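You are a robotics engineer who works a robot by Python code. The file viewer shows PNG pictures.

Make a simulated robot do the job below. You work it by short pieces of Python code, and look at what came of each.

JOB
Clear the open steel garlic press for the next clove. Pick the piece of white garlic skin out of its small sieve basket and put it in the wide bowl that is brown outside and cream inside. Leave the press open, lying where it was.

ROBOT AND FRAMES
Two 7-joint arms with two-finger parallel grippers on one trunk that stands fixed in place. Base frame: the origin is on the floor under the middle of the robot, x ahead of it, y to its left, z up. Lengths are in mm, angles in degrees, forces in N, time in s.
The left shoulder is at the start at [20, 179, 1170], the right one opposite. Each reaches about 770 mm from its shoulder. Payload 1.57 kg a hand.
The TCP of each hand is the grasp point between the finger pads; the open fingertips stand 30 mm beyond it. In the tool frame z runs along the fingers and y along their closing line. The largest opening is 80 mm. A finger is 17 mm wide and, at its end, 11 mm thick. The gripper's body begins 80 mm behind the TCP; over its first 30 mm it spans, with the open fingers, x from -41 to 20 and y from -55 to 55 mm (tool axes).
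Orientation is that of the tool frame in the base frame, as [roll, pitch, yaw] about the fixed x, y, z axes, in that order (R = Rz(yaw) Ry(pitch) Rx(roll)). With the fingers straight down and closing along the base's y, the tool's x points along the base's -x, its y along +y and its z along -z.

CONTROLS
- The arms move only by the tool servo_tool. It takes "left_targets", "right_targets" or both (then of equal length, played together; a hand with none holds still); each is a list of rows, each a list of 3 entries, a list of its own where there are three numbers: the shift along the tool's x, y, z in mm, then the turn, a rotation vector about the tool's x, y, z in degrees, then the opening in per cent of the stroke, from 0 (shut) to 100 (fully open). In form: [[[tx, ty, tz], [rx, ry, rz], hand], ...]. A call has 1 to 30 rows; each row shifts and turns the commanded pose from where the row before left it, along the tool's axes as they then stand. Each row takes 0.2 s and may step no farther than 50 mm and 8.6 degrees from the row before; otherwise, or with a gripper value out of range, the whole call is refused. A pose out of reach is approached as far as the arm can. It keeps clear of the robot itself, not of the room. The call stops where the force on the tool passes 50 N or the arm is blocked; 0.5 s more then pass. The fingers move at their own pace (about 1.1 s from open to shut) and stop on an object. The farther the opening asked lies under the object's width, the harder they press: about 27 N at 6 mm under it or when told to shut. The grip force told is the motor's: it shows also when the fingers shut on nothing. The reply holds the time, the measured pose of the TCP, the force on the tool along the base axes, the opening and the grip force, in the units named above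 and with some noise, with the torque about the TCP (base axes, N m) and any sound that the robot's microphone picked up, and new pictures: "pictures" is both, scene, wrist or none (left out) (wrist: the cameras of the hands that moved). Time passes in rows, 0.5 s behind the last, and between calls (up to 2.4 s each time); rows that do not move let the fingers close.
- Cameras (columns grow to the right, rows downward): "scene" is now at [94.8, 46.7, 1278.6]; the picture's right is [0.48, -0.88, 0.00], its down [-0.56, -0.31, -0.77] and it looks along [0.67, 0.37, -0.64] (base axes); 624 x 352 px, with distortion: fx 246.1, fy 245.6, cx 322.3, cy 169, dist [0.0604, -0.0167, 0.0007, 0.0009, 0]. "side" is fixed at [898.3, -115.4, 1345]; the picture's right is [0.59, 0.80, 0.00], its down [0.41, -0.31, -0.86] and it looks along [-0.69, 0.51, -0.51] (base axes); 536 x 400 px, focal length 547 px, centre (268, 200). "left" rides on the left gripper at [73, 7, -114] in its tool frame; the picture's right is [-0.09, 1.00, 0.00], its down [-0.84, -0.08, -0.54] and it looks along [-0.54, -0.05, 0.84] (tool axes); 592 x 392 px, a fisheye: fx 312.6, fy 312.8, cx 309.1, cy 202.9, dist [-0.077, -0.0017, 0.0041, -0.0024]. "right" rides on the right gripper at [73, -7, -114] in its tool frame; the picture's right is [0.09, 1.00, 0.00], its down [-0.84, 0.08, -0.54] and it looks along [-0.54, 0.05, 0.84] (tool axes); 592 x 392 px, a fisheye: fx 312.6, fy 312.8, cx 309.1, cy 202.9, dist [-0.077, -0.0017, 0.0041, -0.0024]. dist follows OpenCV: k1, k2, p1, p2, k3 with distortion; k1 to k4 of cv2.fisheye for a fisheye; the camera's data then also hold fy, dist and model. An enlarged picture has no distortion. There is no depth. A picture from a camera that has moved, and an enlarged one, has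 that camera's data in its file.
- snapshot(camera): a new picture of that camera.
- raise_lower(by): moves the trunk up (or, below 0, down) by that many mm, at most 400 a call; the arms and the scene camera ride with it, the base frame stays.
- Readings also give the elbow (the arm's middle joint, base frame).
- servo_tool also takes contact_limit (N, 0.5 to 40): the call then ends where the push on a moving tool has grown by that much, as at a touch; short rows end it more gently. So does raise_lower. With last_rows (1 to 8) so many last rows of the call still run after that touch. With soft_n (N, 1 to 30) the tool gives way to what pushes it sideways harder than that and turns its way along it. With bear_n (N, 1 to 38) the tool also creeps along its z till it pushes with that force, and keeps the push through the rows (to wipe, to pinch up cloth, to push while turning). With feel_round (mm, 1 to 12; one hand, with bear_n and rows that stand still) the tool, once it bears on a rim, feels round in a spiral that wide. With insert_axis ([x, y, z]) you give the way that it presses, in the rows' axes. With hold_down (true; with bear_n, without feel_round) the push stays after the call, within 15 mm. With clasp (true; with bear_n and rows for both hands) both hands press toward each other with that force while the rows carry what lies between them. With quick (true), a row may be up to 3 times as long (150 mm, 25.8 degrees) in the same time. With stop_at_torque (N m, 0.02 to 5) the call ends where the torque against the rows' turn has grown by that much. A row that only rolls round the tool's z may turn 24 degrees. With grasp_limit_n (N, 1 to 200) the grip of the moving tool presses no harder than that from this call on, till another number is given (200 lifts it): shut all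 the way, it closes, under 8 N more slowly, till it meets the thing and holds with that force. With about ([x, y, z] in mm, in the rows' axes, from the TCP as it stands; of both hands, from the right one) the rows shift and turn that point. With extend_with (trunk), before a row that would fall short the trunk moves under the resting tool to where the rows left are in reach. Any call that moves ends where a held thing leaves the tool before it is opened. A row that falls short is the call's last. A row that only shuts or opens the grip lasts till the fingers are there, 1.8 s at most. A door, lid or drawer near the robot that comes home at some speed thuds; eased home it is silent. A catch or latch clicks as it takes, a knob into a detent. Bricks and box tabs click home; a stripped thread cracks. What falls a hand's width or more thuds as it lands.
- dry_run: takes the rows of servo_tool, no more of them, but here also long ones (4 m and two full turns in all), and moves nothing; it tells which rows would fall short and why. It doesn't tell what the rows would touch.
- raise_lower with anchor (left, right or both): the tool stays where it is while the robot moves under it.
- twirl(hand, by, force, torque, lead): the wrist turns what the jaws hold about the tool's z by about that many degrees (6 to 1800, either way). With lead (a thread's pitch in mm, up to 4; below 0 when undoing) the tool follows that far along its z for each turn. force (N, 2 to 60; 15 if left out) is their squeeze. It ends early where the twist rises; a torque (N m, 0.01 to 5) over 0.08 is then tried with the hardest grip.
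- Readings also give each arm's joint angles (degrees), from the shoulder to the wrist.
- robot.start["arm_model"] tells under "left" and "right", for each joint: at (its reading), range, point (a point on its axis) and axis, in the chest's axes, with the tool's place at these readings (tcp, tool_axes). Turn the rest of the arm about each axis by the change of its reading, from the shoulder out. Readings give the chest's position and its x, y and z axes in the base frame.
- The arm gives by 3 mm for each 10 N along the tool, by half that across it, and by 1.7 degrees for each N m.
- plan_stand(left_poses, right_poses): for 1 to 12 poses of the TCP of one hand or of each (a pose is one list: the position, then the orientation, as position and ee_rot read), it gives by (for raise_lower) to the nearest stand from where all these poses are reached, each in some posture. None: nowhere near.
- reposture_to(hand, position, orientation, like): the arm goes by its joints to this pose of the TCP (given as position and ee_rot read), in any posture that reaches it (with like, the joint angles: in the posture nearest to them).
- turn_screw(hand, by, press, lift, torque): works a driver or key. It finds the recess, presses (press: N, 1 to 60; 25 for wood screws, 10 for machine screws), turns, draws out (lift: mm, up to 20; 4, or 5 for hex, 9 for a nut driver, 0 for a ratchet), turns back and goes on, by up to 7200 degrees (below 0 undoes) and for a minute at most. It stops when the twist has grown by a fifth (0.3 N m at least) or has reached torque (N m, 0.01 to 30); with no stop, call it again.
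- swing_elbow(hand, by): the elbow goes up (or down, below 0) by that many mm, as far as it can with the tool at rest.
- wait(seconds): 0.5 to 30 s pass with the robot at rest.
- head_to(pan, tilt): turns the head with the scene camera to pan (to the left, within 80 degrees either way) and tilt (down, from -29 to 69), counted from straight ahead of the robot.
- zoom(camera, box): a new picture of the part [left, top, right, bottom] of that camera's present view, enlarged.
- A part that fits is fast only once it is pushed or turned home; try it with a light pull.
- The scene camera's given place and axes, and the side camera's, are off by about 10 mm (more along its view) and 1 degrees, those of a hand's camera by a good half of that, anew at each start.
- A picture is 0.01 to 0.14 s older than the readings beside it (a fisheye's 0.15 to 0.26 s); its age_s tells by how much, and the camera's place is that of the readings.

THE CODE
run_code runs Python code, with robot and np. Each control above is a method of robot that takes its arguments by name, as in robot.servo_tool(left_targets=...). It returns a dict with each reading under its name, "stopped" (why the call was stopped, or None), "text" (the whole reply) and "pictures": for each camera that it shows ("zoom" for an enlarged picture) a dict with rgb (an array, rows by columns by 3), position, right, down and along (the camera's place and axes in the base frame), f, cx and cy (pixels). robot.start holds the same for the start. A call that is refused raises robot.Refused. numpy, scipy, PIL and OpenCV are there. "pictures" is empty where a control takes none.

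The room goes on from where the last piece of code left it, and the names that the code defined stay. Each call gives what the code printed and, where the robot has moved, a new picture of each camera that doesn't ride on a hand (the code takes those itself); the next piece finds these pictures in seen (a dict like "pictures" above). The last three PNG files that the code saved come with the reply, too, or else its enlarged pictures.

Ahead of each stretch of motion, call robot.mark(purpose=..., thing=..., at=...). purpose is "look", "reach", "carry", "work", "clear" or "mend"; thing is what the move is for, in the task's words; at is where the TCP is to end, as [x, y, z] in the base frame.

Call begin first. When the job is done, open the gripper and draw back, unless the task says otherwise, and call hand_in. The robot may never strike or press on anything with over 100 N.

Request:
begin()

```text
The code runs in /workdir/runs/start0.
time: 0.0
left_position: [324.5, 471.4, 1070.4]
left_ee_rot: [179.9, 0.1, -180.0]
left_force: [-0.7, 0.4, 0.9]
left_ft_torque: [0.0, 0.0, 0.0]
left_gripper_width: 79.9
left_grip_force: 0.2
left_joint angles: [65.0, 82.8, -40.0, 90.4, 86.8, -115.2, 5.5]
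left_elbow: [77.7, 465.7, 1166.1]
right_position: [397.2, 44.8, 1136.6]
right_ee_rot: [180.0, 0.0, 180.0]
right_force: [-0.1, -0.3, 0.6]
right_ft_torque: [0.0, 0.01, 0.02]
right_gripper_width: 79.7
right_grip_force: 0.2
right_joint angles: [99.5, 5.3, -67.1, 77.0, 94.5, -115.2, 74.6]
right_elbow: [308.3, -181.1, 1230.6]
trunk travel left (down, up): [-224.0, 346.0]
chest position: [-0.4, -0.5, 1170.6]
chest axes: [[1.0, -0.0002, 0.0], [0.0002, 1.0, 0.0], [0.0, 0.0, 1.0]]
head pan, tilt: [28.8, 39.8]
at 0 s; pictures: scene, side
```

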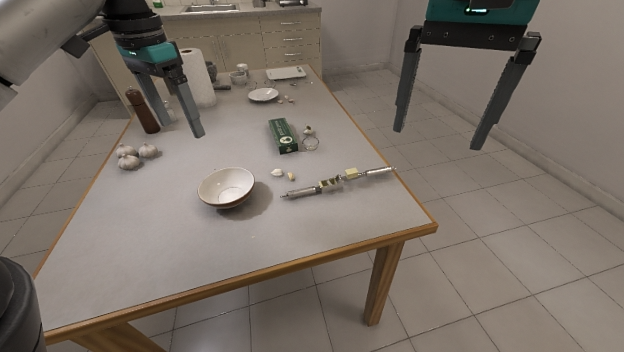

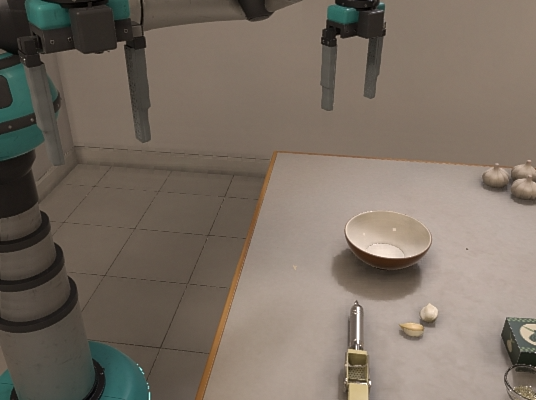

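```python
print(robot.start.keys())
for k,v in robot.start['pictures'].items(): print(k,{a:b for a,b in v.items() if a!='rgb'})
z1=robot.zoom(camera='scene',box=[270,140,410,220])
z2=robot.zoom(camera='side',box=[310,310,430,400])
z3=robot.zoom(camera='scene',box=[310,160,370,200])
for z in (z1,z2,z3):
    print({a:b for a,b in z['pictures']['zoom'].items() if a!='rgb'}, z['pictures']['zoom']['rgb'].shape)
print(robot.start['arm_model'])
```

```text
dict_keys(['stopped', 'text', 'time', 'left_position', 'left_ee_rot', 'left_force', 'left_ft_torque', 'left_gripper_width', 'left_grip_force', 'left_joint angles', 'left_elbow', 'right_position', 'right_ee_rot', 'right_force', 'right_ft_torque', 'right_gripper_width', 'right_grip_force', 'right_joint angles', 'right_elbow', 'trunk travel left (down, up)', 'chest position', 'chest axes', 'head pan, tilt', 'pictures', 'arm_model'])
scene {'position': array([  94.8,   46.7, 1278.6]), 'right': array([ 0.4822, -0.8761,  0.    ]), 'down': array([-0.5606, -0.3085, -0.7685]), 'along': array([ 0.6733,  0.3705, -0.6398]), 'f': 246.1, 'cx': 322.3, 'cy': 169.0, 'fy': 245.6, 'dist': array([ 0.0604, -0.0167,  0.0007,  0.0009,  0.    ]), 'model': 'radial', 'age_s': 0.077}
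right {'position': array([ 325.2,   38.9, 1250.1]), 'right': array([-9.190e-02,  9.958e-01,  3.000e-04]), 'down': array([0.8375, 0.0771, 0.5409]), 'along': array([ 0.5386,  0.05  , -0.8411]), 'f': 312.6, 'cx': 309.1, 'cy': 202.9, 'fy': 312.8, 'dist': array([-0.077 , -0.0017,  0.0041, -0.0024]), 'model': 'fisheye', 'age_s': 0.224}
left {'position': array([ 250.7,  478.3, 1184.5]), 'right': array([0.0919, 0.9958, 0.0028]), 'down': array([ 0.8363, -0.0786,  0.5426]), 'along': array([ 0.5405, -0.0476, -0.84  ]), 'f': 312.6, 'cx': 309.1, 'cy': 202.9, 'fy': 312.8, 'dist': array([-0.077 , -0.0017,  0.0041, -0.0024]), 'model': 'fisheye', 'age_s': 0.252}
side {'position': array([ 898.3, -115.4, 1345. ]), 'right': array([0.594 , 0.8044, 0.    ]), 'down': array([ 0.4133, -0.3052, -0.858 ]), 'along': array([-0.6902,  0.5097, -0.5137]), 'f': 547.4, 'cx': 268.0, 'cy': 200.0, 'age_s': 0.076}
{'position': array([  94.8,   46.7, 1278.6]), 'right': array([ 0.4822, -0.8761,  0.    ]), 'down': array([-0.5606, -0.3085, -0.7685]), 'along': array([ 0.6733,  0.3705, -0.6398]), 'f': 1078.2, 'cx': 235.8, 'cy': 127.1, 'age_s': 0.077} (350, 624, 3)
{'position': array([ 898.3, -115.4, 1345. ]), 'right': array([0.594 , 0.8044, 0.    ]), 'down': array([ 0.4133, -0.3052, -0.858 ]), 'along': array([-0.6902,  0.5097, -0.5137]), 'f': 2432.9, 'cx': -185.3, 'cy': -488.9, 'age_s': 0.076} (400, 536, 3)
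{'position': array([  94.8,   46.7, 1278.6]), 'right': array([ 0.4822, -0.8761,  0.    ]), 'down': array([-0.5606, -0.3085, -0.7685]), 'along': array([ 0.6733,  0.3705, -0.6398]), 'f': 2154.2, 'cx': 157.4, 'cy': 78.9, 'age_s': 0.077} (350, 624, 3)
{'left': {'at': [65.04, 82.83, -40.01, 90.35, 86.78, -115.17, 5.48], 'range': [[-66.0, 170.0], [-23.0, 147.0], [-147.0, 147.0], [2.0, 144.0], [-164.0, 164.0], [-115.0, 115.0], [-172.0, 172.0]], 'point': [[20.0, 113.2, 0.0], [20.0, 179.2, 0.0], [29.9, 265.9, -4.6], [78.5, 465.9, -3.3], [159.3, 486.5, 31.9], [324.0, 470.7, 109.6], [324.0, 470.8, 54.6]], 'axis': [[0.0, -1.0, 0.0], [0.422, 0.0, 0.9066], [-0.1131, -0.9922, 0.0527], [0.4176, -0.0956, -0.9036], [-0.9009, 0.0863, -0.4254], [-0.0951, -0.9955, -0.0008], [-0.0003, -0.0008, 1.0]], 'slides': [False, False, False, False, False, False, False], 'tcp': [324.0, 470.9, -100.4], 'tool_axes': [[-1.0, -0.0004, -0.0003], [-0.0004, 1.0, 0.0008], [0.0003, 0.0008, -1.0]]}, 'right': {'at': [99.53, 5.3, -67.07, 76.95, 94.47, -115.17, 74.58], 'range': [[-66.0, 170.0], [-23.0, 147.0], [-147.0, 147.0], [2.0, 144.0], [-164.0, 164.0], [-115.0, 115.0], [-172.0, 172.0]], 'point': [[20.0, -113.2, 0.0], [20.0, -179.2, 0.0], [105.8, -187.3, 14.4], [306.5, -180.2, 59.3], [354.2, -113.5, 97.8], [398.1, 46.0, 175.6], [398.1, 46.0, 120.6]], 'axis': [[0.0, -1.0, 0.0], [0.1655, 0.0, -0.9862], [0.982, -0.0924, 0.1648], [-0.1879, -0.388, 0.9023], [0.2406, 0.8725, 0.4252], [0.964, -0.2658, 0.0], [0.0, 0.0, -1.0]], 'slides': [False, False, False, False, False, False, False], 'tcp': [398.1, 46.0, -34.4], 'tool_axes': [[-1.0, -0.0001, 0.0], [-0.0001, 1.0, 0.0], [0.0, 0.0, -1.0]]}}
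at 0 s; pictures: 002_zoom.png, 003_zoom.png, 004_zoom.png
```

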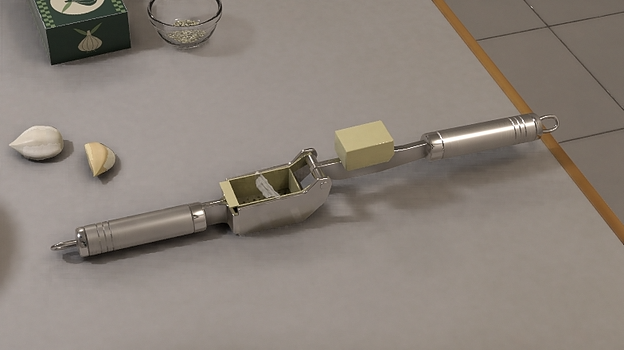

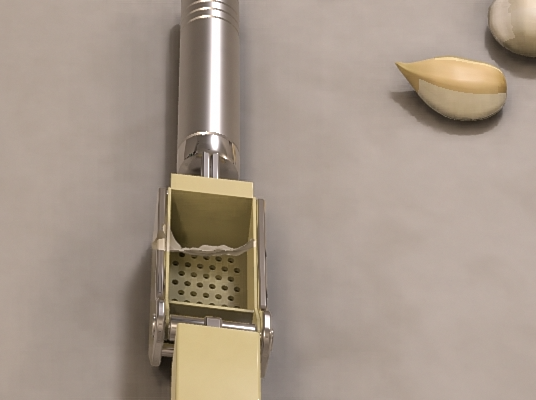

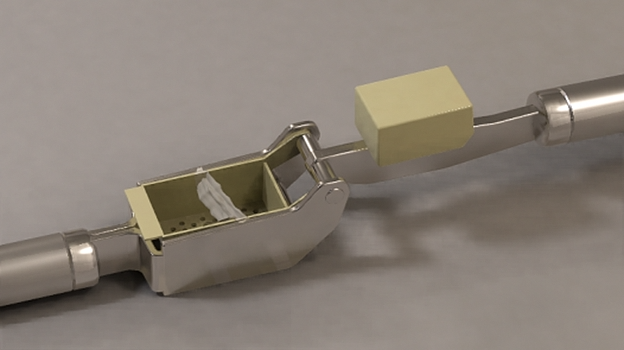

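```python
from PIL import Image
z4=robot.zoom(camera='side',box=[337,344,377,388])
z5=robot.zoom(camera='scene',box=[318,172,346,194])
r=robot.snapshot(camera='right')
Image.fromarray(z4['pictures']['zoom']['rgb']).save('a.png')
Image.fromarray(z5['pictures']['zoom']['rgb']).save('b.png')
Image.fromarray(r['pictures']['right']['rgb']).save('c.png')
for z in (z4,z5):
    print({a:b for a,b in z['pictures']['zoom'].items() if a!='rgb'}, z['pictures']['zoom']['rgb'].shape)
```

```text
{'position': array([ 898.3, -115.4, 1345. ]), 'right': array([0.594 , 0.8044, 0.    ]), 'down': array([ 0.4133, -0.3052, -0.858 ]), 'along': array([-0.6902,  0.5097, -0.5137]), 'f': 4976.5, 'cx': -541.1, 'cy': -1309.1, 'age_s': 0.076} (400, 536, 3)
{'position': array([  94.8,   46.7, 1278.6]), 'right': array([ 0.4822, -0.8761,  0.    ]), 'down': array([-0.5606, -0.3085, -0.7685]), 'along': array([ 0.6733,  0.3705, -0.6398]), 'f': 3854.2, 'cx': 160.4, 'cy': -44.7, 'age_s': 0.077} (350, 624, 3)
at 0 s; pictures: a.png, b.png, c.png
```

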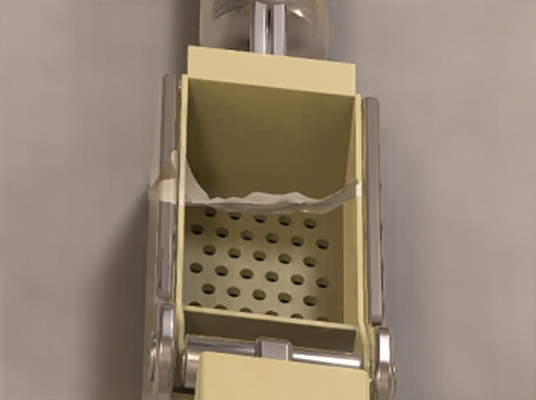

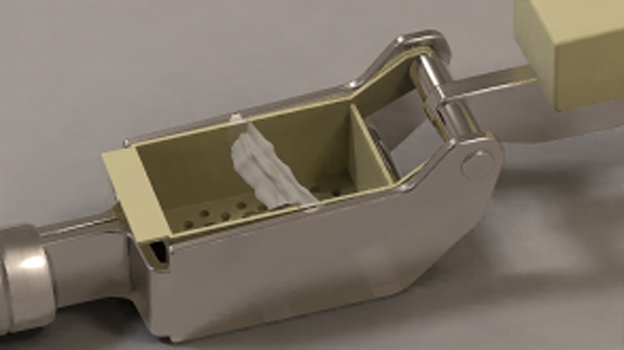

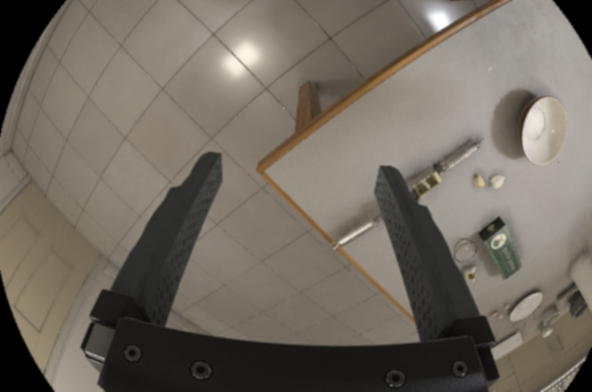

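```python
z6=robot.zoom(camera='right',box=[405,165,450,200])
Image.fromarray(z6['pictures']['zoom']['rgb']).save('a.png')
l=robot.snapshot(camera='left')
Image.fromarray(l['pictures']['left']['rgb']).save('b.png')
for z in (z6,):
    print({a:b for a,b in z['pictures']['zoom'].items() if a!='rgb'}, z['pictures']['zoom']['rgb'].shape)
```

```text
{'position': array([ 325.2,   38.9, 1250.1]), 'right': array([-9.190e-02,  9.958e-01,  3.000e-04]), 'down': array([0.8375, 0.0771, 0.5409]), 'along': array([ 0.5386,  0.05  , -0.8411]), 'f': 2208.5, 'cx': -605.2, 'cy': 453.8, 'age_s': 0.224} (592, 592, 3)
at 0 s; pictures: a.png, b.png
```

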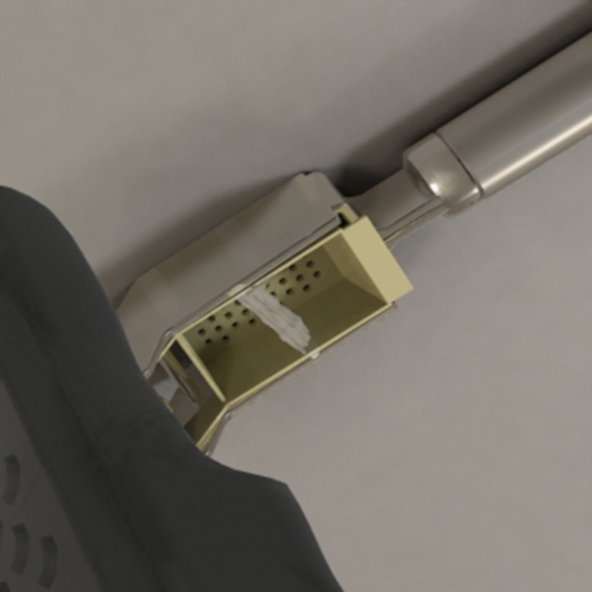

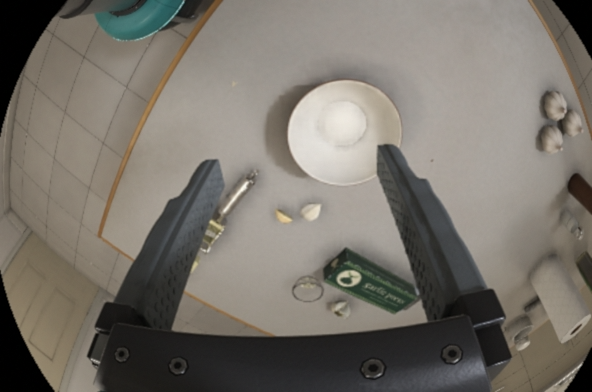

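```python
import cv2
def ray(p,uv):
    u,v=uv
    if p.get('model')=='fisheye':
        K=np.array([[p['f'],0,p['cx']],[0,p['fy'],p['cy']],[0,0,1]])
        x,y=cv2.fisheye.undistortPoints(np.array([[[u,v]]],float),K,np.array(p['dist']))[0,0]
    elif p.get('model')=='radial':
        K=np.array([[p['f'],0,p['cx']],[0,p['fy'],p['cy']],[0,0,1]])
        x,y=cv2.undistortPoints(np.array([[[u,v]]],float),K,np.array(p['dist']))[0,0]
    else:
        x=(u-p['cx'])/p['f'];y=(v-p['cy'])/p['f']
    d=np.array(p['along'])+x*np.array(p['right'])+y*np.array(p['down'])
    return np.array(p['position'],float),d/np.linalg.norm(d)
def tri(rs):
    A=np.zeros((3,3));b=np.zeros(3)
    for o,d in rs:
        M=np.eye(3)-np.outer(d,d);A+=M;b+=M@o
    X=np.linalg.solve(A,b)
    return X,[round(float(np.linalg.norm(np.cross(X-o,d))),1) for o,d in rs]
def onz(r,z):
    o,d=r;return o+d*(z-o[2])/d[2]
P4,P5,P6=[z['pictures']['zoom'] for z in (z4,z5,z6)]
pts={'hn':[(187,79),(172,237),(342,230)],'hf':[(355,97),(134,146),(390,302)],'gn':[(183,306),(393,185),(180,335)],'gf':[(356,327),(352,104),(224,401)],'sn':[(170,190),(313,207),(237,289)],'sf':[(358,188),(238,118),(315,354)]}
np.set_printoptions(precision=1,suppress=True)
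T={}
for k,v in pts.items():
    rs=[ray(p,uv) for p,uv in zip((P4,P5,P6),v)]
    T[k]=tri(rs)[0]
    print(k,tri(rs),tri(rs[:2])[0],tri(rs[1:])[0],tri(rs[::2])[0])
for a,b in (('hn','hf'),('gn','gf'),('hn','gn'),('hf','gf'),('sn','sf')):
    d=T[b]-T[a];print(a,b,d,np.linalg.norm(d),np.degrees(np.arctan2(d[1],d[0])))
S=robot.start['pictures']
rs=[ray(S['scene'],(226,186)),ray(S['side'],(388.5,235)),ray(l['pictures']['left'],(344.5,132))]
print('bowl',tri(rs))
rs=[ray(S['scene'],(281,197)),ray(S['side'],(356.5,301)),ray(l['pictures']['left'],(256,170))]
print('ring',tri(rs))
rs=[ray(S['scene'],(253,236)),ray(S['side'],(295,267)),ray(l['pictures']['left'],(234,84)),ray(r['pictures']['right'],(491,68))]
print('spot',tri(rs))
z7=robot.zoom(camera='left',box=[190,212,236,258])
```

```text
hn (array([538.6, 284.6, 789.7]), [0.2, 4.2, 4.0]) [538.3 286.7 790.2] [540.6 286.1 786.9] [538.8 282.1 789.8]
hf (array([556.1, 302.1, 790. ]), [0.4, 4.4, 4.1]) [555.7 304.2 790.6] [558.4 303.9 787. ] [556.3 299.5 790. ]
gn (array([569.5, 254.8, 790.3]), [0.6, 4.7, 4.1]) [569.3 256.9 790.7] [570.9 255.8 788.6] [569.6 252.2 790.1]
gf (array([586.6, 271.5, 789.9]), [0.3, 4.7, 4.6]) [586.1 273.9 790.3] [589.9 273.6 785.7] [586.8 268.5 790.3]
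sn (array([554.9, 264.3, 793. ]), [0.9, 4.1, 5.0]) [554.7 266.8 793.7] [556.3 264.9 790.7] [555.1 261.9 793.1]
sf (array([570.3, 287.8, 792.4]), [0.2, 4.2, 4.3]) [569.9 290.  792.9] [573.1 289.7 788.6] [570.5 285.1 792.7]
hn hf [17.5 17.5  0.3] 24.71004798691882 45.001403059782156
gn gf [17.1 16.7 -0.4] 23.90277210336491 44.33970041766671
hn gn [ 30.9 -29.9   0.6] 42.95485519533291 -44.06911475742655
hf gf [ 30.5 -30.6  -0.1] 43.22153842571032 -45.14874656696445
sn sf [15.4 23.4 -0.6] 28.039130772453657 56.71748001823923
bowl (array([394.3, 512.9, 808.9]), [3.5, 1.7, 4.8])
ring (array([456.4, 380.9, 772.9]), [5.0, 1.0, 5.7])
spot (array([323.5, 367.1, 762.7]), [6.4, 0.5, 6.2, 2.8])
at 0 s; pictures: 010_zoom.png
```

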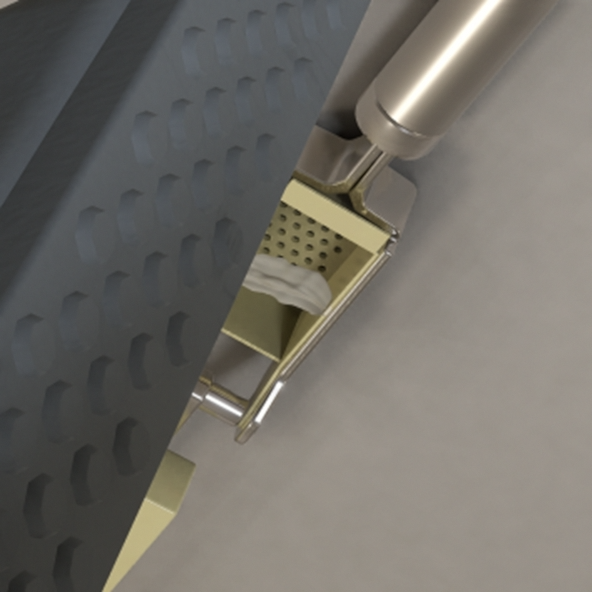

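```python
from scipy.spatial.transform import Rotation as Rot
za=robot.zoom(camera='side',box=[305,20,405,120])
zb=robot.zoom(camera='scene',box=[380,20,550,160])
zc=robot.zoom(camera='side',box=[10,30,170,180])
print({a:b for a,b in za['pictures']['zoom'].items() if a!='rgb'})
def Rtool(yaw,tilt=0):
    # fingers down, yawed about base z, then fingers leaning outward (away from tool +x) by tilt
    return Rot.from_euler('z',yaw,degrees=True).as_matrix()@np.diag([-1,1,-1.])@Rot.from_euler('y',-tilt,degrees=True).as_matrix()
def eul(R): return list(Rot.from_matrix(R).as_euler('xyz',degrees=True))
for tilt in (0,5,10,15):
    R=Rtool(45,tilt)
    tip=np.array([563,278,780.])
    p=tip-30*R[:,2]
    q=p+[0,0,70]
    res=robot.plan_stand(left_poses=[list(p)+eul(R),list(q)+eul(R)])
    print(tilt,R[:,2]*100,res['text'])
```

```text
{'position': array([ 898.3, -115.4, 1345. ]), 'right': array([0.6, 0.8, 0. ]), 'down': array([ 0.4, -0.3, -0.9]), 'along': array([-0.7,  0.5, -0.5]), 'f': 2189.6, 'cx': -80.0, 'cy': 720.0, 'age_s': 0.076}
0 [   0.    0. -100.] by: None
5 [  6.2   6.2 -99.6] by: None
10 [ 12.3  12.3 -98.5] by: -100.0
15 [ 18.3  18.3 -96.6] by: -100.0
at 0 s; pictures: scene, side, 011_zoom.png, 012_zoom.png, 013_zoom.png
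```

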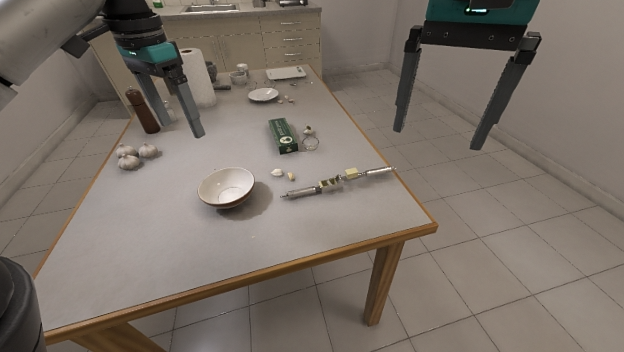

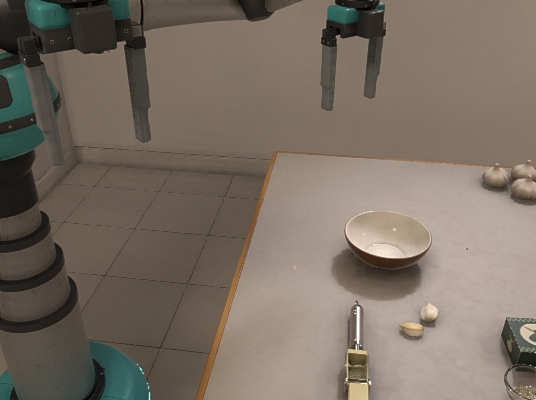

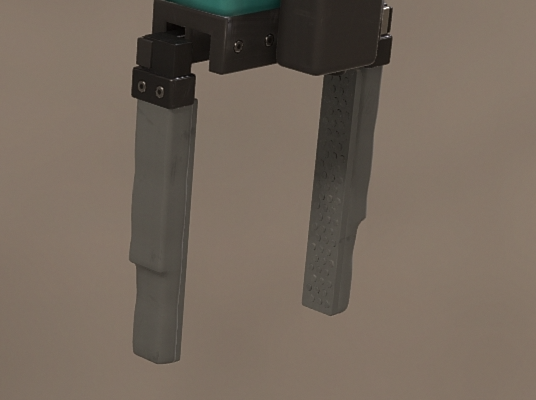

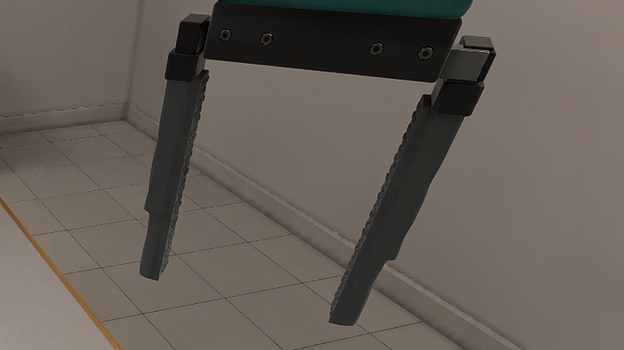

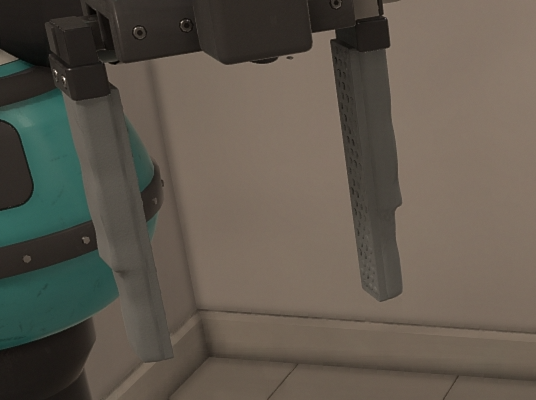

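```python
np.set_printoptions(precision=2,suppress=True)
P7=z7['pictures']['zoom']
def proj(p,X):
    X=np.atleast_2d(X)-np.array(p['position'])
    z=X@np.array(p['along']);x=X@np.array(p['right'])/z;y=X@np.array(p['down'])/z
    if p.get('model')=='fisheye':
        rr=np.hypot(x,y);th=np.arctan(rr);k=p['dist']
        td=th*(1+k[0]*th**2+k[1]*th**4+k[2]*th**6+k[3]*th**8);s=td/np.maximum(rr,1e-9)
        return np.c_[p['cx']+p['f']*x*s,p['cy']+p['fy']*y*s]
    if p.get('model')=='radial':
        k=p['dist'];r2=x*x+y*y;s=1+k[0]*r2+k[1]*r2**2
        return np.c_[p['cx']+p['f']*(x*s+2*k[2]*x*y+k[3]*(r2+2*x*x)),p['cy']+p['fy']*(y*s+k[2]*(r2+2*y*y)+2*k[3]*x*y)]
    return np.c_[p['cx']+p['f']*x,p['cy']+p['f']*y]
from PIL import ImageDraw
def crop(p,box,s=3,step=20,marks=None,lines=None,gam=0.8):
    a=(255*(p['rgb']/255.)**gam).astype(np.uint8)
    im=Image.fromarray(a).crop(box).resize(((box[2]-box[0])*s,(box[3]-box[1])*s),Image.BICUBIC)
    d=ImageDraw.Draw(im)
    for u in range((box[0]//step+1)*step,box[2],step):
        x=(u-box[0]+.5)*s;d.line([x,0,x,8],fill='red');d.text((x-8,9),str(u),fill='red')
    for v in range((box[1]//step+1)*step,box[3],step):
        y=(v-box[1]+.5)*s;d.line([0,y,8,y],fill='red');d.text((10,y-5),str(v),fill='red')
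    f=lambda m:((m[0]-box[0]+.5)*s,(m[1]-box[1]+.5)*s)
    for m in (marks if marks is not None else []):
        x,y=f(m);d.ellipse([x-2,y-2,x+2,y+2],outline='cyan')
    for L,c in (lines or []):
        d.line([f(m) for m in L],fill=c)
    return im
crop(P5,(90,60,430,270),marks=[v[1] for v in pts.values()]).save('a.png')
crop(P6,(150,200,430,420),marks=[v[2] for v in pts.values()],s=4).save('b.png')
crop(P7,(200,160,420,380),s=4).save('c.png')
```

```text
at 0 s; pictures: a.png, b.png, c.png
```

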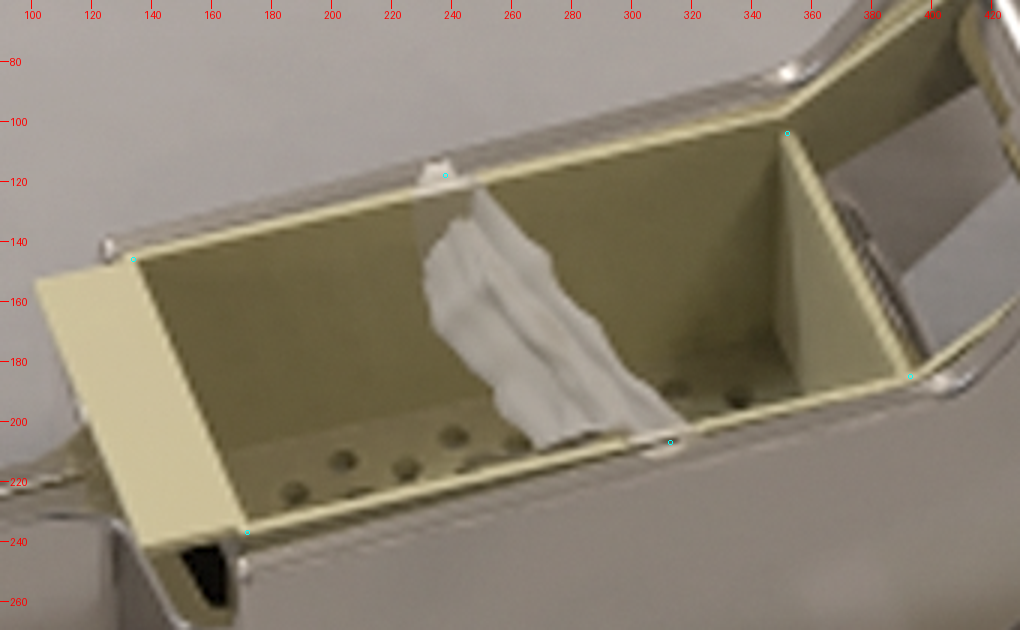

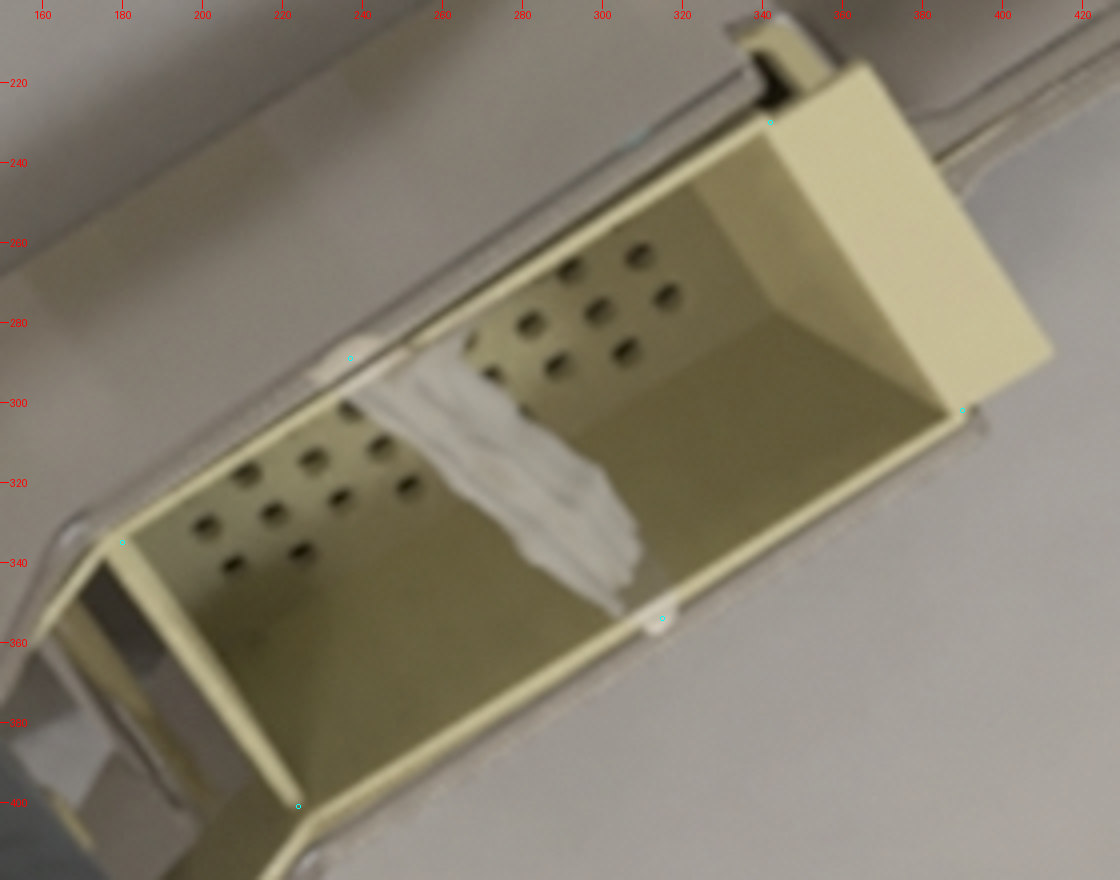

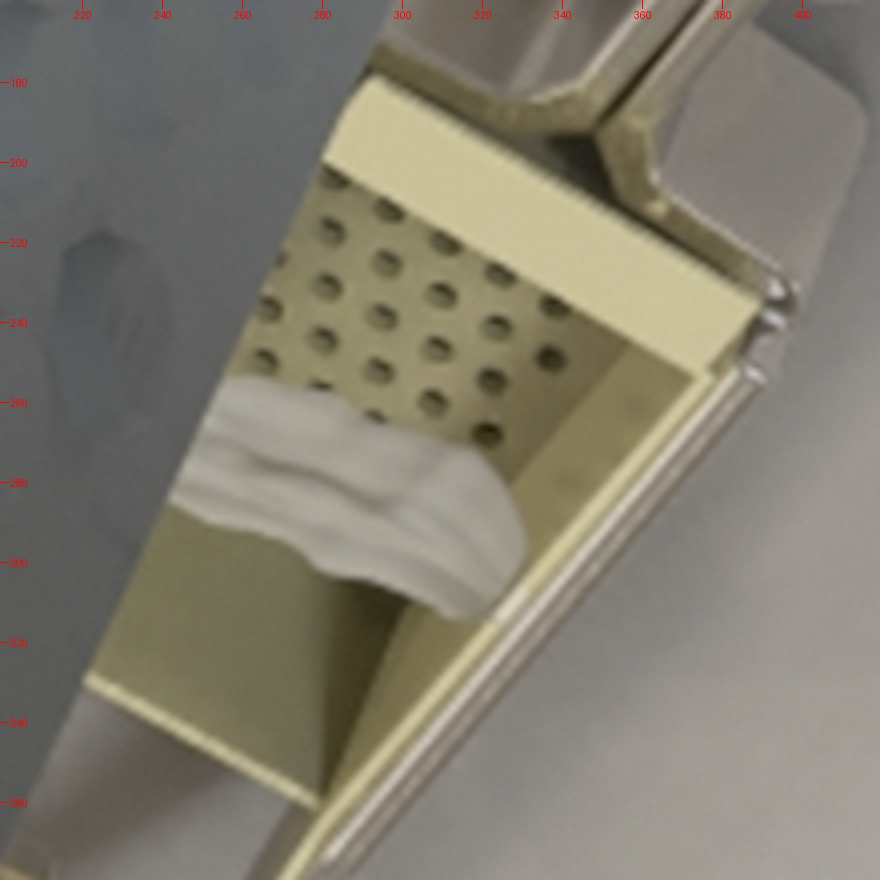

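```python
e1=np.array([1,-1,0])/2**.5;e2=np.array([1,1,0])/2**.5;e3=np.array([0,0,1.])
B=np.c_[e1,e2,e3];C=np.array([562.7,278.2,790.3])
cor={'hn':(-21.5,-11.8,0),'hf':(-21.5,11.8,0),'gn':(21.5,-11.8,-1),'gf':(21.5,11.8,-1)}
obs=[(P4,{'hn':(187,79),'hf':(355,97),'gn':(183,306),'gf':(356,325)}),(P5,{'hf':(135,147),'hn':(170,234),'gf':(350,104)}),(P6,{'hn':(341,232),'hf':(388,302),'gf':(225,398)}),(P7,{'hf':(372,253),'gf':(279,359)})]
Q=[]
for p,o in obs:
    X=np.array([C+B@cor[k] for k in o]);d=np.array(list(o.values()))-proj(p,X)
    print(d.mean(0),d-d.mean(0))
    q=dict(p);q['cx']+=d.mean(0)[0];q['cy']+=d.mean(0)[1];Q.append(q)
polys=[[(186,158),(192,180),(208,198),(240,198),(252,192),(280,195),(295,192),(318,200),(338,193),(356,180),(358,195),(325,213),(270,213),(220,210),(186,203)],
[(249,121),(271,143),(276,157),(289,168),(297,183),(318,201),(330,240),(275,240),(269,209),(256,198),(254,188),(234,168),(230,150),(232,125)],
[(238,299),(250,270),(265,284),(266,290),(277,298),(282,305),(300,316),(309,332),(316,348),(305,354),(282,340),(277,331),(262,323),(256,314)],
[(256,253),(285,258),(293,265),(318,271),(328,285),(331,298),(323,313),(312,314),(293,305),(280,303),(268,294),(254,291),(241,284),(200,270),(215,230)]]
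g=np.stack(np.meshgrid(np.arange(-20,20,.25),np.arange(-11.5,12,.5),np.arange(-25,6,.25),indexing='ij'),-1).reshape(-1,3)
W=C+g@B.T;ok=np.ones(len(g),bool)
for q,pl in zip(Q,polys):
    m=np.zeros(q['rgb'].shape[:2],np.uint8);cv2.fillPoly(m,[np.array(pl,np.int32)],1);m=cv2.dilate(m,np.ones((5,5),np.uint8))
    uv=np.round(proj(q,W)).astype(int);uv[:,0]=uv[:,0].clip(0,m.shape[1]-1);uv[:,1]=uv[:,1].clip(0,m.shape[0]-1)
    ok&=m[uv[:,1],uv[:,0]]>0
H=g[ok]
for b in np.arange(-11,12,2):
    h=H[np.abs(H[:,1]-b)<.1]
    if len(h): print(b,'e1',h[:,0].min(),h[:,0].max(),'z',h[:,2].min(),h[:,2].max(),'low',h[h[:,2].argmin()],'top',h[h[:,2].argmax()])
X,er=tri([ray(Q[2],(343,276)),ray(Q[0],(343,200))]);print(B.T@(X-C),er)
for zz in (-18,-20,-22,-24): print(B.T@(onz(ray(Q[2],(343,276)),C[2]+zz)-C))
```

```text
[-2.17 -0.96] [[-4.42  2.85]
 [ 2.34  2.93]
 [-0.7  -2.47]
 [ 2.78 -3.31]]
[-20.99 -13.65] [[ 1.68  0.54]
 [ 0.63  2.58]
 [-2.31 -3.13]]
[-19.78  -3.92] [[-1.64 -0.84]
 [-0.07  0.77]
 [ 1.7   0.07]]
[  8.91 -41.29] [[ 0.15  0.25]
 [-0.15 -0.25]]
-11 e1 -1.75 5.5 z -4.75 4.75 low [ -1.   -11.    -4.75] top [  3.   -11.     4.75]
-9 e1 -2.0 5.25 z -5.0 3.0 low [-1. -9. -5.] top [ 4. -9.  3.]
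-7 e1 -1.5 4.75 z -5.25 3.0 low [-0.75 -7.   -5.25] top [ 3.75 -7.    3.  ]
-5 e1 -2.0 4.75 z -5.5 3.0 low [-1.5 -5.  -5.5] top [ 3.5 -5.   3. ]
-3 e1 -2.25 4.75 z -6.0 3.5 low [-2. -3. -6.] top [ 2.5 -3.   3.5]
-1 e1 -2.75 4.25 z -6.25 3.25 low [-2.   -1.   -6.25] top [ 2.25 -1.    3.25]
1 e1 -3.25 3.75 z -5.75 3.25 low [-2.25  1.   -5.75] top [2.25 1.   3.25]
3 e1 -4.0 3.25 z -6.0 3.75 low [-2.5  3.  -6. ] top [1.75 3.   3.75]
5 e1 -4.25 3.5 z -6.25 3.0 low [-3.    5.   -6.25] top [1.5 5.  3. ]
7 e1 -4.0 2.75 z -6.5 2.75 low [-3.5  7.  -6.5] top [1.5  7.   2.75]
9 e1 -3.75 2.0 z -5.5 3.25 low [-3.25  9.   -5.5 ] top [0.75 9.   3.25]
11 e1 -3.25 1.0 z -3.25 2.25 low [-3.   11.   -3.25] top [ 0.   11.    2.25]
[-17.17  11.84 -17.66] [0.2, 0.2]
[-17.08  11.88 -18.  ]
[-17.16  13.34 -20.  ]
[-17.24  14.8  -22.  ]
[-17.32  16.26 -24.  ]
at 0 s; pictures: none, as the robot has not moved
```

```python
def pose(res,h='left'):
    return np.array(res[h+'_position'],float),Rot.from_euler('xyz',res[h+'_ee_rot'],degrees=True).as_matrix()
def rows_from(p0,R0,poses,hands):
    rows=[];p,R=p0,R0
    for (q,Rq),hd in zip(poses,hands):
        rows.append([list(map(float,R.T@(q-p))),list(map(float,Rot.from_matrix(R.T@Rq).as_rotvec(degrees=True))),float(hd)])
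        p,R=q,Rq
    return rows
p0,R0=pose(robot.start)
for tilt in (0,3,5,7,10):
    R=Rtool(45,tilt)
    for dz in (25,-6):
        p=C+[0,0,dz]-30*R[:,2]
        print(tilt,dz,robot.dry_run(left_targets=rows_from(p0,R0,[(p,R)],[20]))['text'])
        print('   ',robot.plan_stand(left_poses=[list(p)+eul(R)])['text'])
for uv in ((438,226),(50,333),(130,120)): print(onz(ray(S['scene'],uv),762))
```

```text
0 25 every row is in reach
    by: None
0 -6 left hand would fall short: row 1 (row 1: the arm is stretched; short by 12.0 mm and 1.0 degrees; the last pose is in reach with the trunk moved by -50.0 mm; with extend_with the robot looks for a place from which the rows are in reach)
    by: None
3 25 every row is in reach
    by: None
3 -6 every row is in reach
    by: None
5 25 every row is in reach
    by: None
5 -6 every row is in reach
    by: None
7 25 every row is in reach
    by: -100.0
7 -6 every row is in reach
    by: -100.0
10 25 every row is in reach
    by: -100.0
10 -6 every row is in reach
    by: -100.0
[581.71 -19.9  762.  ]
[  7.84 549.88 762.  ]
[ 532.77 1201.08  762.  ]
at 0 s; pictures: scene, side
```

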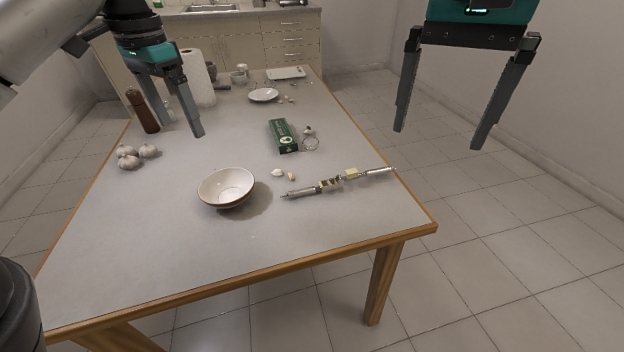

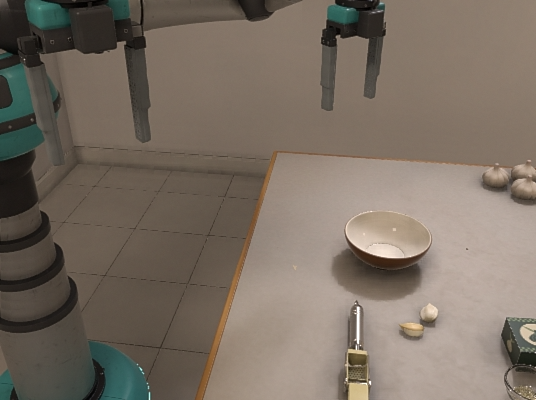

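```python
from scipy.spatial.transform import Slerp
Rg=Rtool(45,7)
tip_g=C+0.5*e1+[0,0,-6]
p_g=tip_g-30*Rg[:,2]
p_h=p_g+[0,0,31]
robot.mark(purpose='reach',thing='piece of white garlic skin',at=[float(v) for v in p_h])
res=robot.raise_lower(by=-100)
print(res['stopped'],res['left_position'])
p0,R0=pose(res)
n=14
sl=Slerp([0,1],Rot.from_matrix([R0,Rg]))
ss=[(1-np.cos(np.pi*(i+1)/n))/2 for i in range(n)]
ctrl=np.array([p_h[0]-15,p_h[1]+15,p0[2]-20])
poses=[((1-s)**2*p0+2*s*(1-s)*ctrl+s*s*p_h, sl(s).as_matrix()) for s in ss]
hands=[100+(18-100)*min(1,(i+1)/8) for i in range(n)]
rows=rows_from(p0,R0,poses,hands)
print(max(np.linalg.norm(r_[0]) for r_ in rows))
d=robot.dry_run(left_targets=rows);print(d['text'])
if 'every row' in d['text']:
    res=robot.servo_tool(left_targets=rows,pictures='wrist')
    print(res['text'])
    Image.fromarray(res['pictures']['left']['rgb']).save('a.png')
print(p_h,eul(Rg))
```

```text
None [324.9, 470.4, 970.2]
42.89273140792682
every row is in reach
time: 4.8
left_position: [558.2, 276.3, 845.5]
left_ee_rot: [-179.8, 7.0, -134.8]
left_force: [0.4, 0.1, 0.5]
left_ft_torque: [0.02, 0.01, -0.01]
left_gripper_width: 14.6
left_grip_force: 0.1
left_joint angles: [78.5, 32.4, -67.3, 52.7, 66.1, -93.5, 61.7]
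left_elbow: [277.1, 313.7, 1030.7]
right_position: [397.1, 46.2, 1035.8]
right_ee_rot: [180.0, 0.0, 180.0]
right_force: [0.6, 0.7, -0.1]
right_ft_torque: [-0.01, -0.03, 0.0]
right_gripper_width: 79.7
right_grip_force: 0.1
right_joint angles: [99.6, 5.3, -67.1, 76.9, 94.5, -115.1, 74.5]
right_elbow: [305.9, -181.9, 1130.3]
left joints allow a turn about the tool's z of: [230.0, -110.0]
trunk travel left (down, up): [-124.0, 446.0]
chest position: [0.1, -0.5, 1070.1]
chest axes: [[1.0, 0.0, 0.0], [0.0, 1.0, 0.0001], [0.0, -0.0001, 1.0]]
head pan, tilt: [28.8, 39.8]
[560.47 275.26 845.08] [np.float64(-180.0), np.float64(6.999999999999997), np.float64(-135.0)]
at 5 s; pictures: scene, side, a.png
```

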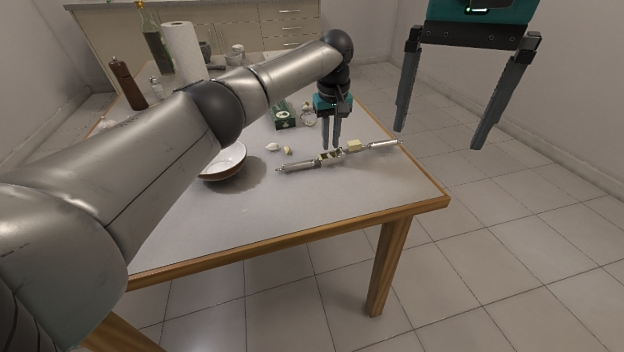

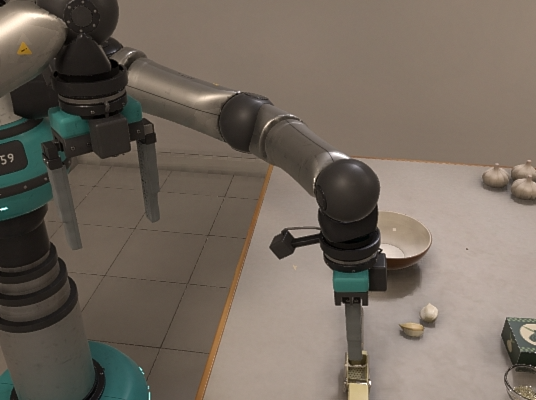

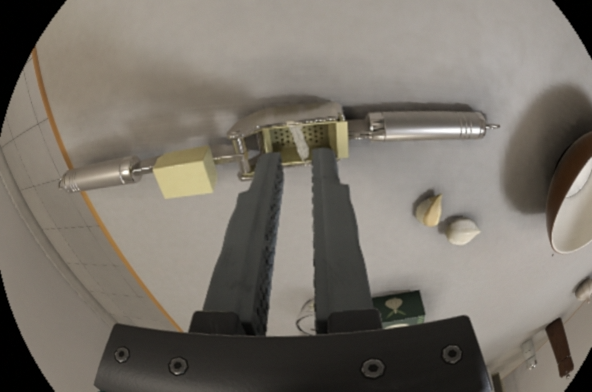

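```python
ya=robot.zoom(camera='left',box=[240,100,360,180]);A1=ya['pictures']['zoom']
yb=robot.zoom(camera='side',box=[330,340,382,392]);A2=yb['pictures']['zoom']
yc=robot.zoom(camera='scene',box=[310,136,354,170]);A3=yc['pictures']['zoom']
crop(A1,(0,0,A1['rgb'].shape[1],A1['rgb'].shape[0]),s=2,step=50).save('a.png')
crop(A2,(100,50,450,400),s=3).save('b.png')
crop(A3,(150,30,490,320),s=3).save('c.png')
print(ya['text'])
for p in (A1,A2,A3): print({a:b for a,b in p.items() if a!='rgb'})
```

```text
4.63 times; it has an f, cx and cy of its own
{'position': array([492.3, 222.5, 948.5]), 'right': array([-0.64,  0.77,  0.01]), 'down': array([0.59, 0.49, 0.64]), 'along': array([ 0.49,  0.41, -0.77]), 'f': 1446.1, 'cx': 342.2, 'cy': 603.7, 'age_s': 0.249}
{'position': array([ 898.3, -115.4, 1345. ]), 'right': array([0.59, 0.8 , 0.  ]), 'down': array([ 0.41, -0.31, -0.86]), 'along': array([-0.69,  0.51, -0.51]), 'f': 4210.9, 'cx': -408.9, 'cy': -1076.9, 'age_s': 0.073}
{'position': array([  94.8,   46.6, 1178.2]), 'right': array([ 0.48, -0.88, -0.  ]), 'down': array([-0.56, -0.31, -0.77]), 'along': array([ 0.67,  0.37, -0.64]), 'f': 2535.6, 'cx': 212.2, 'cy': 340.1, 'age_s': 0.074}
at 5 s; pictures: a.png, b.png, c.png
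```

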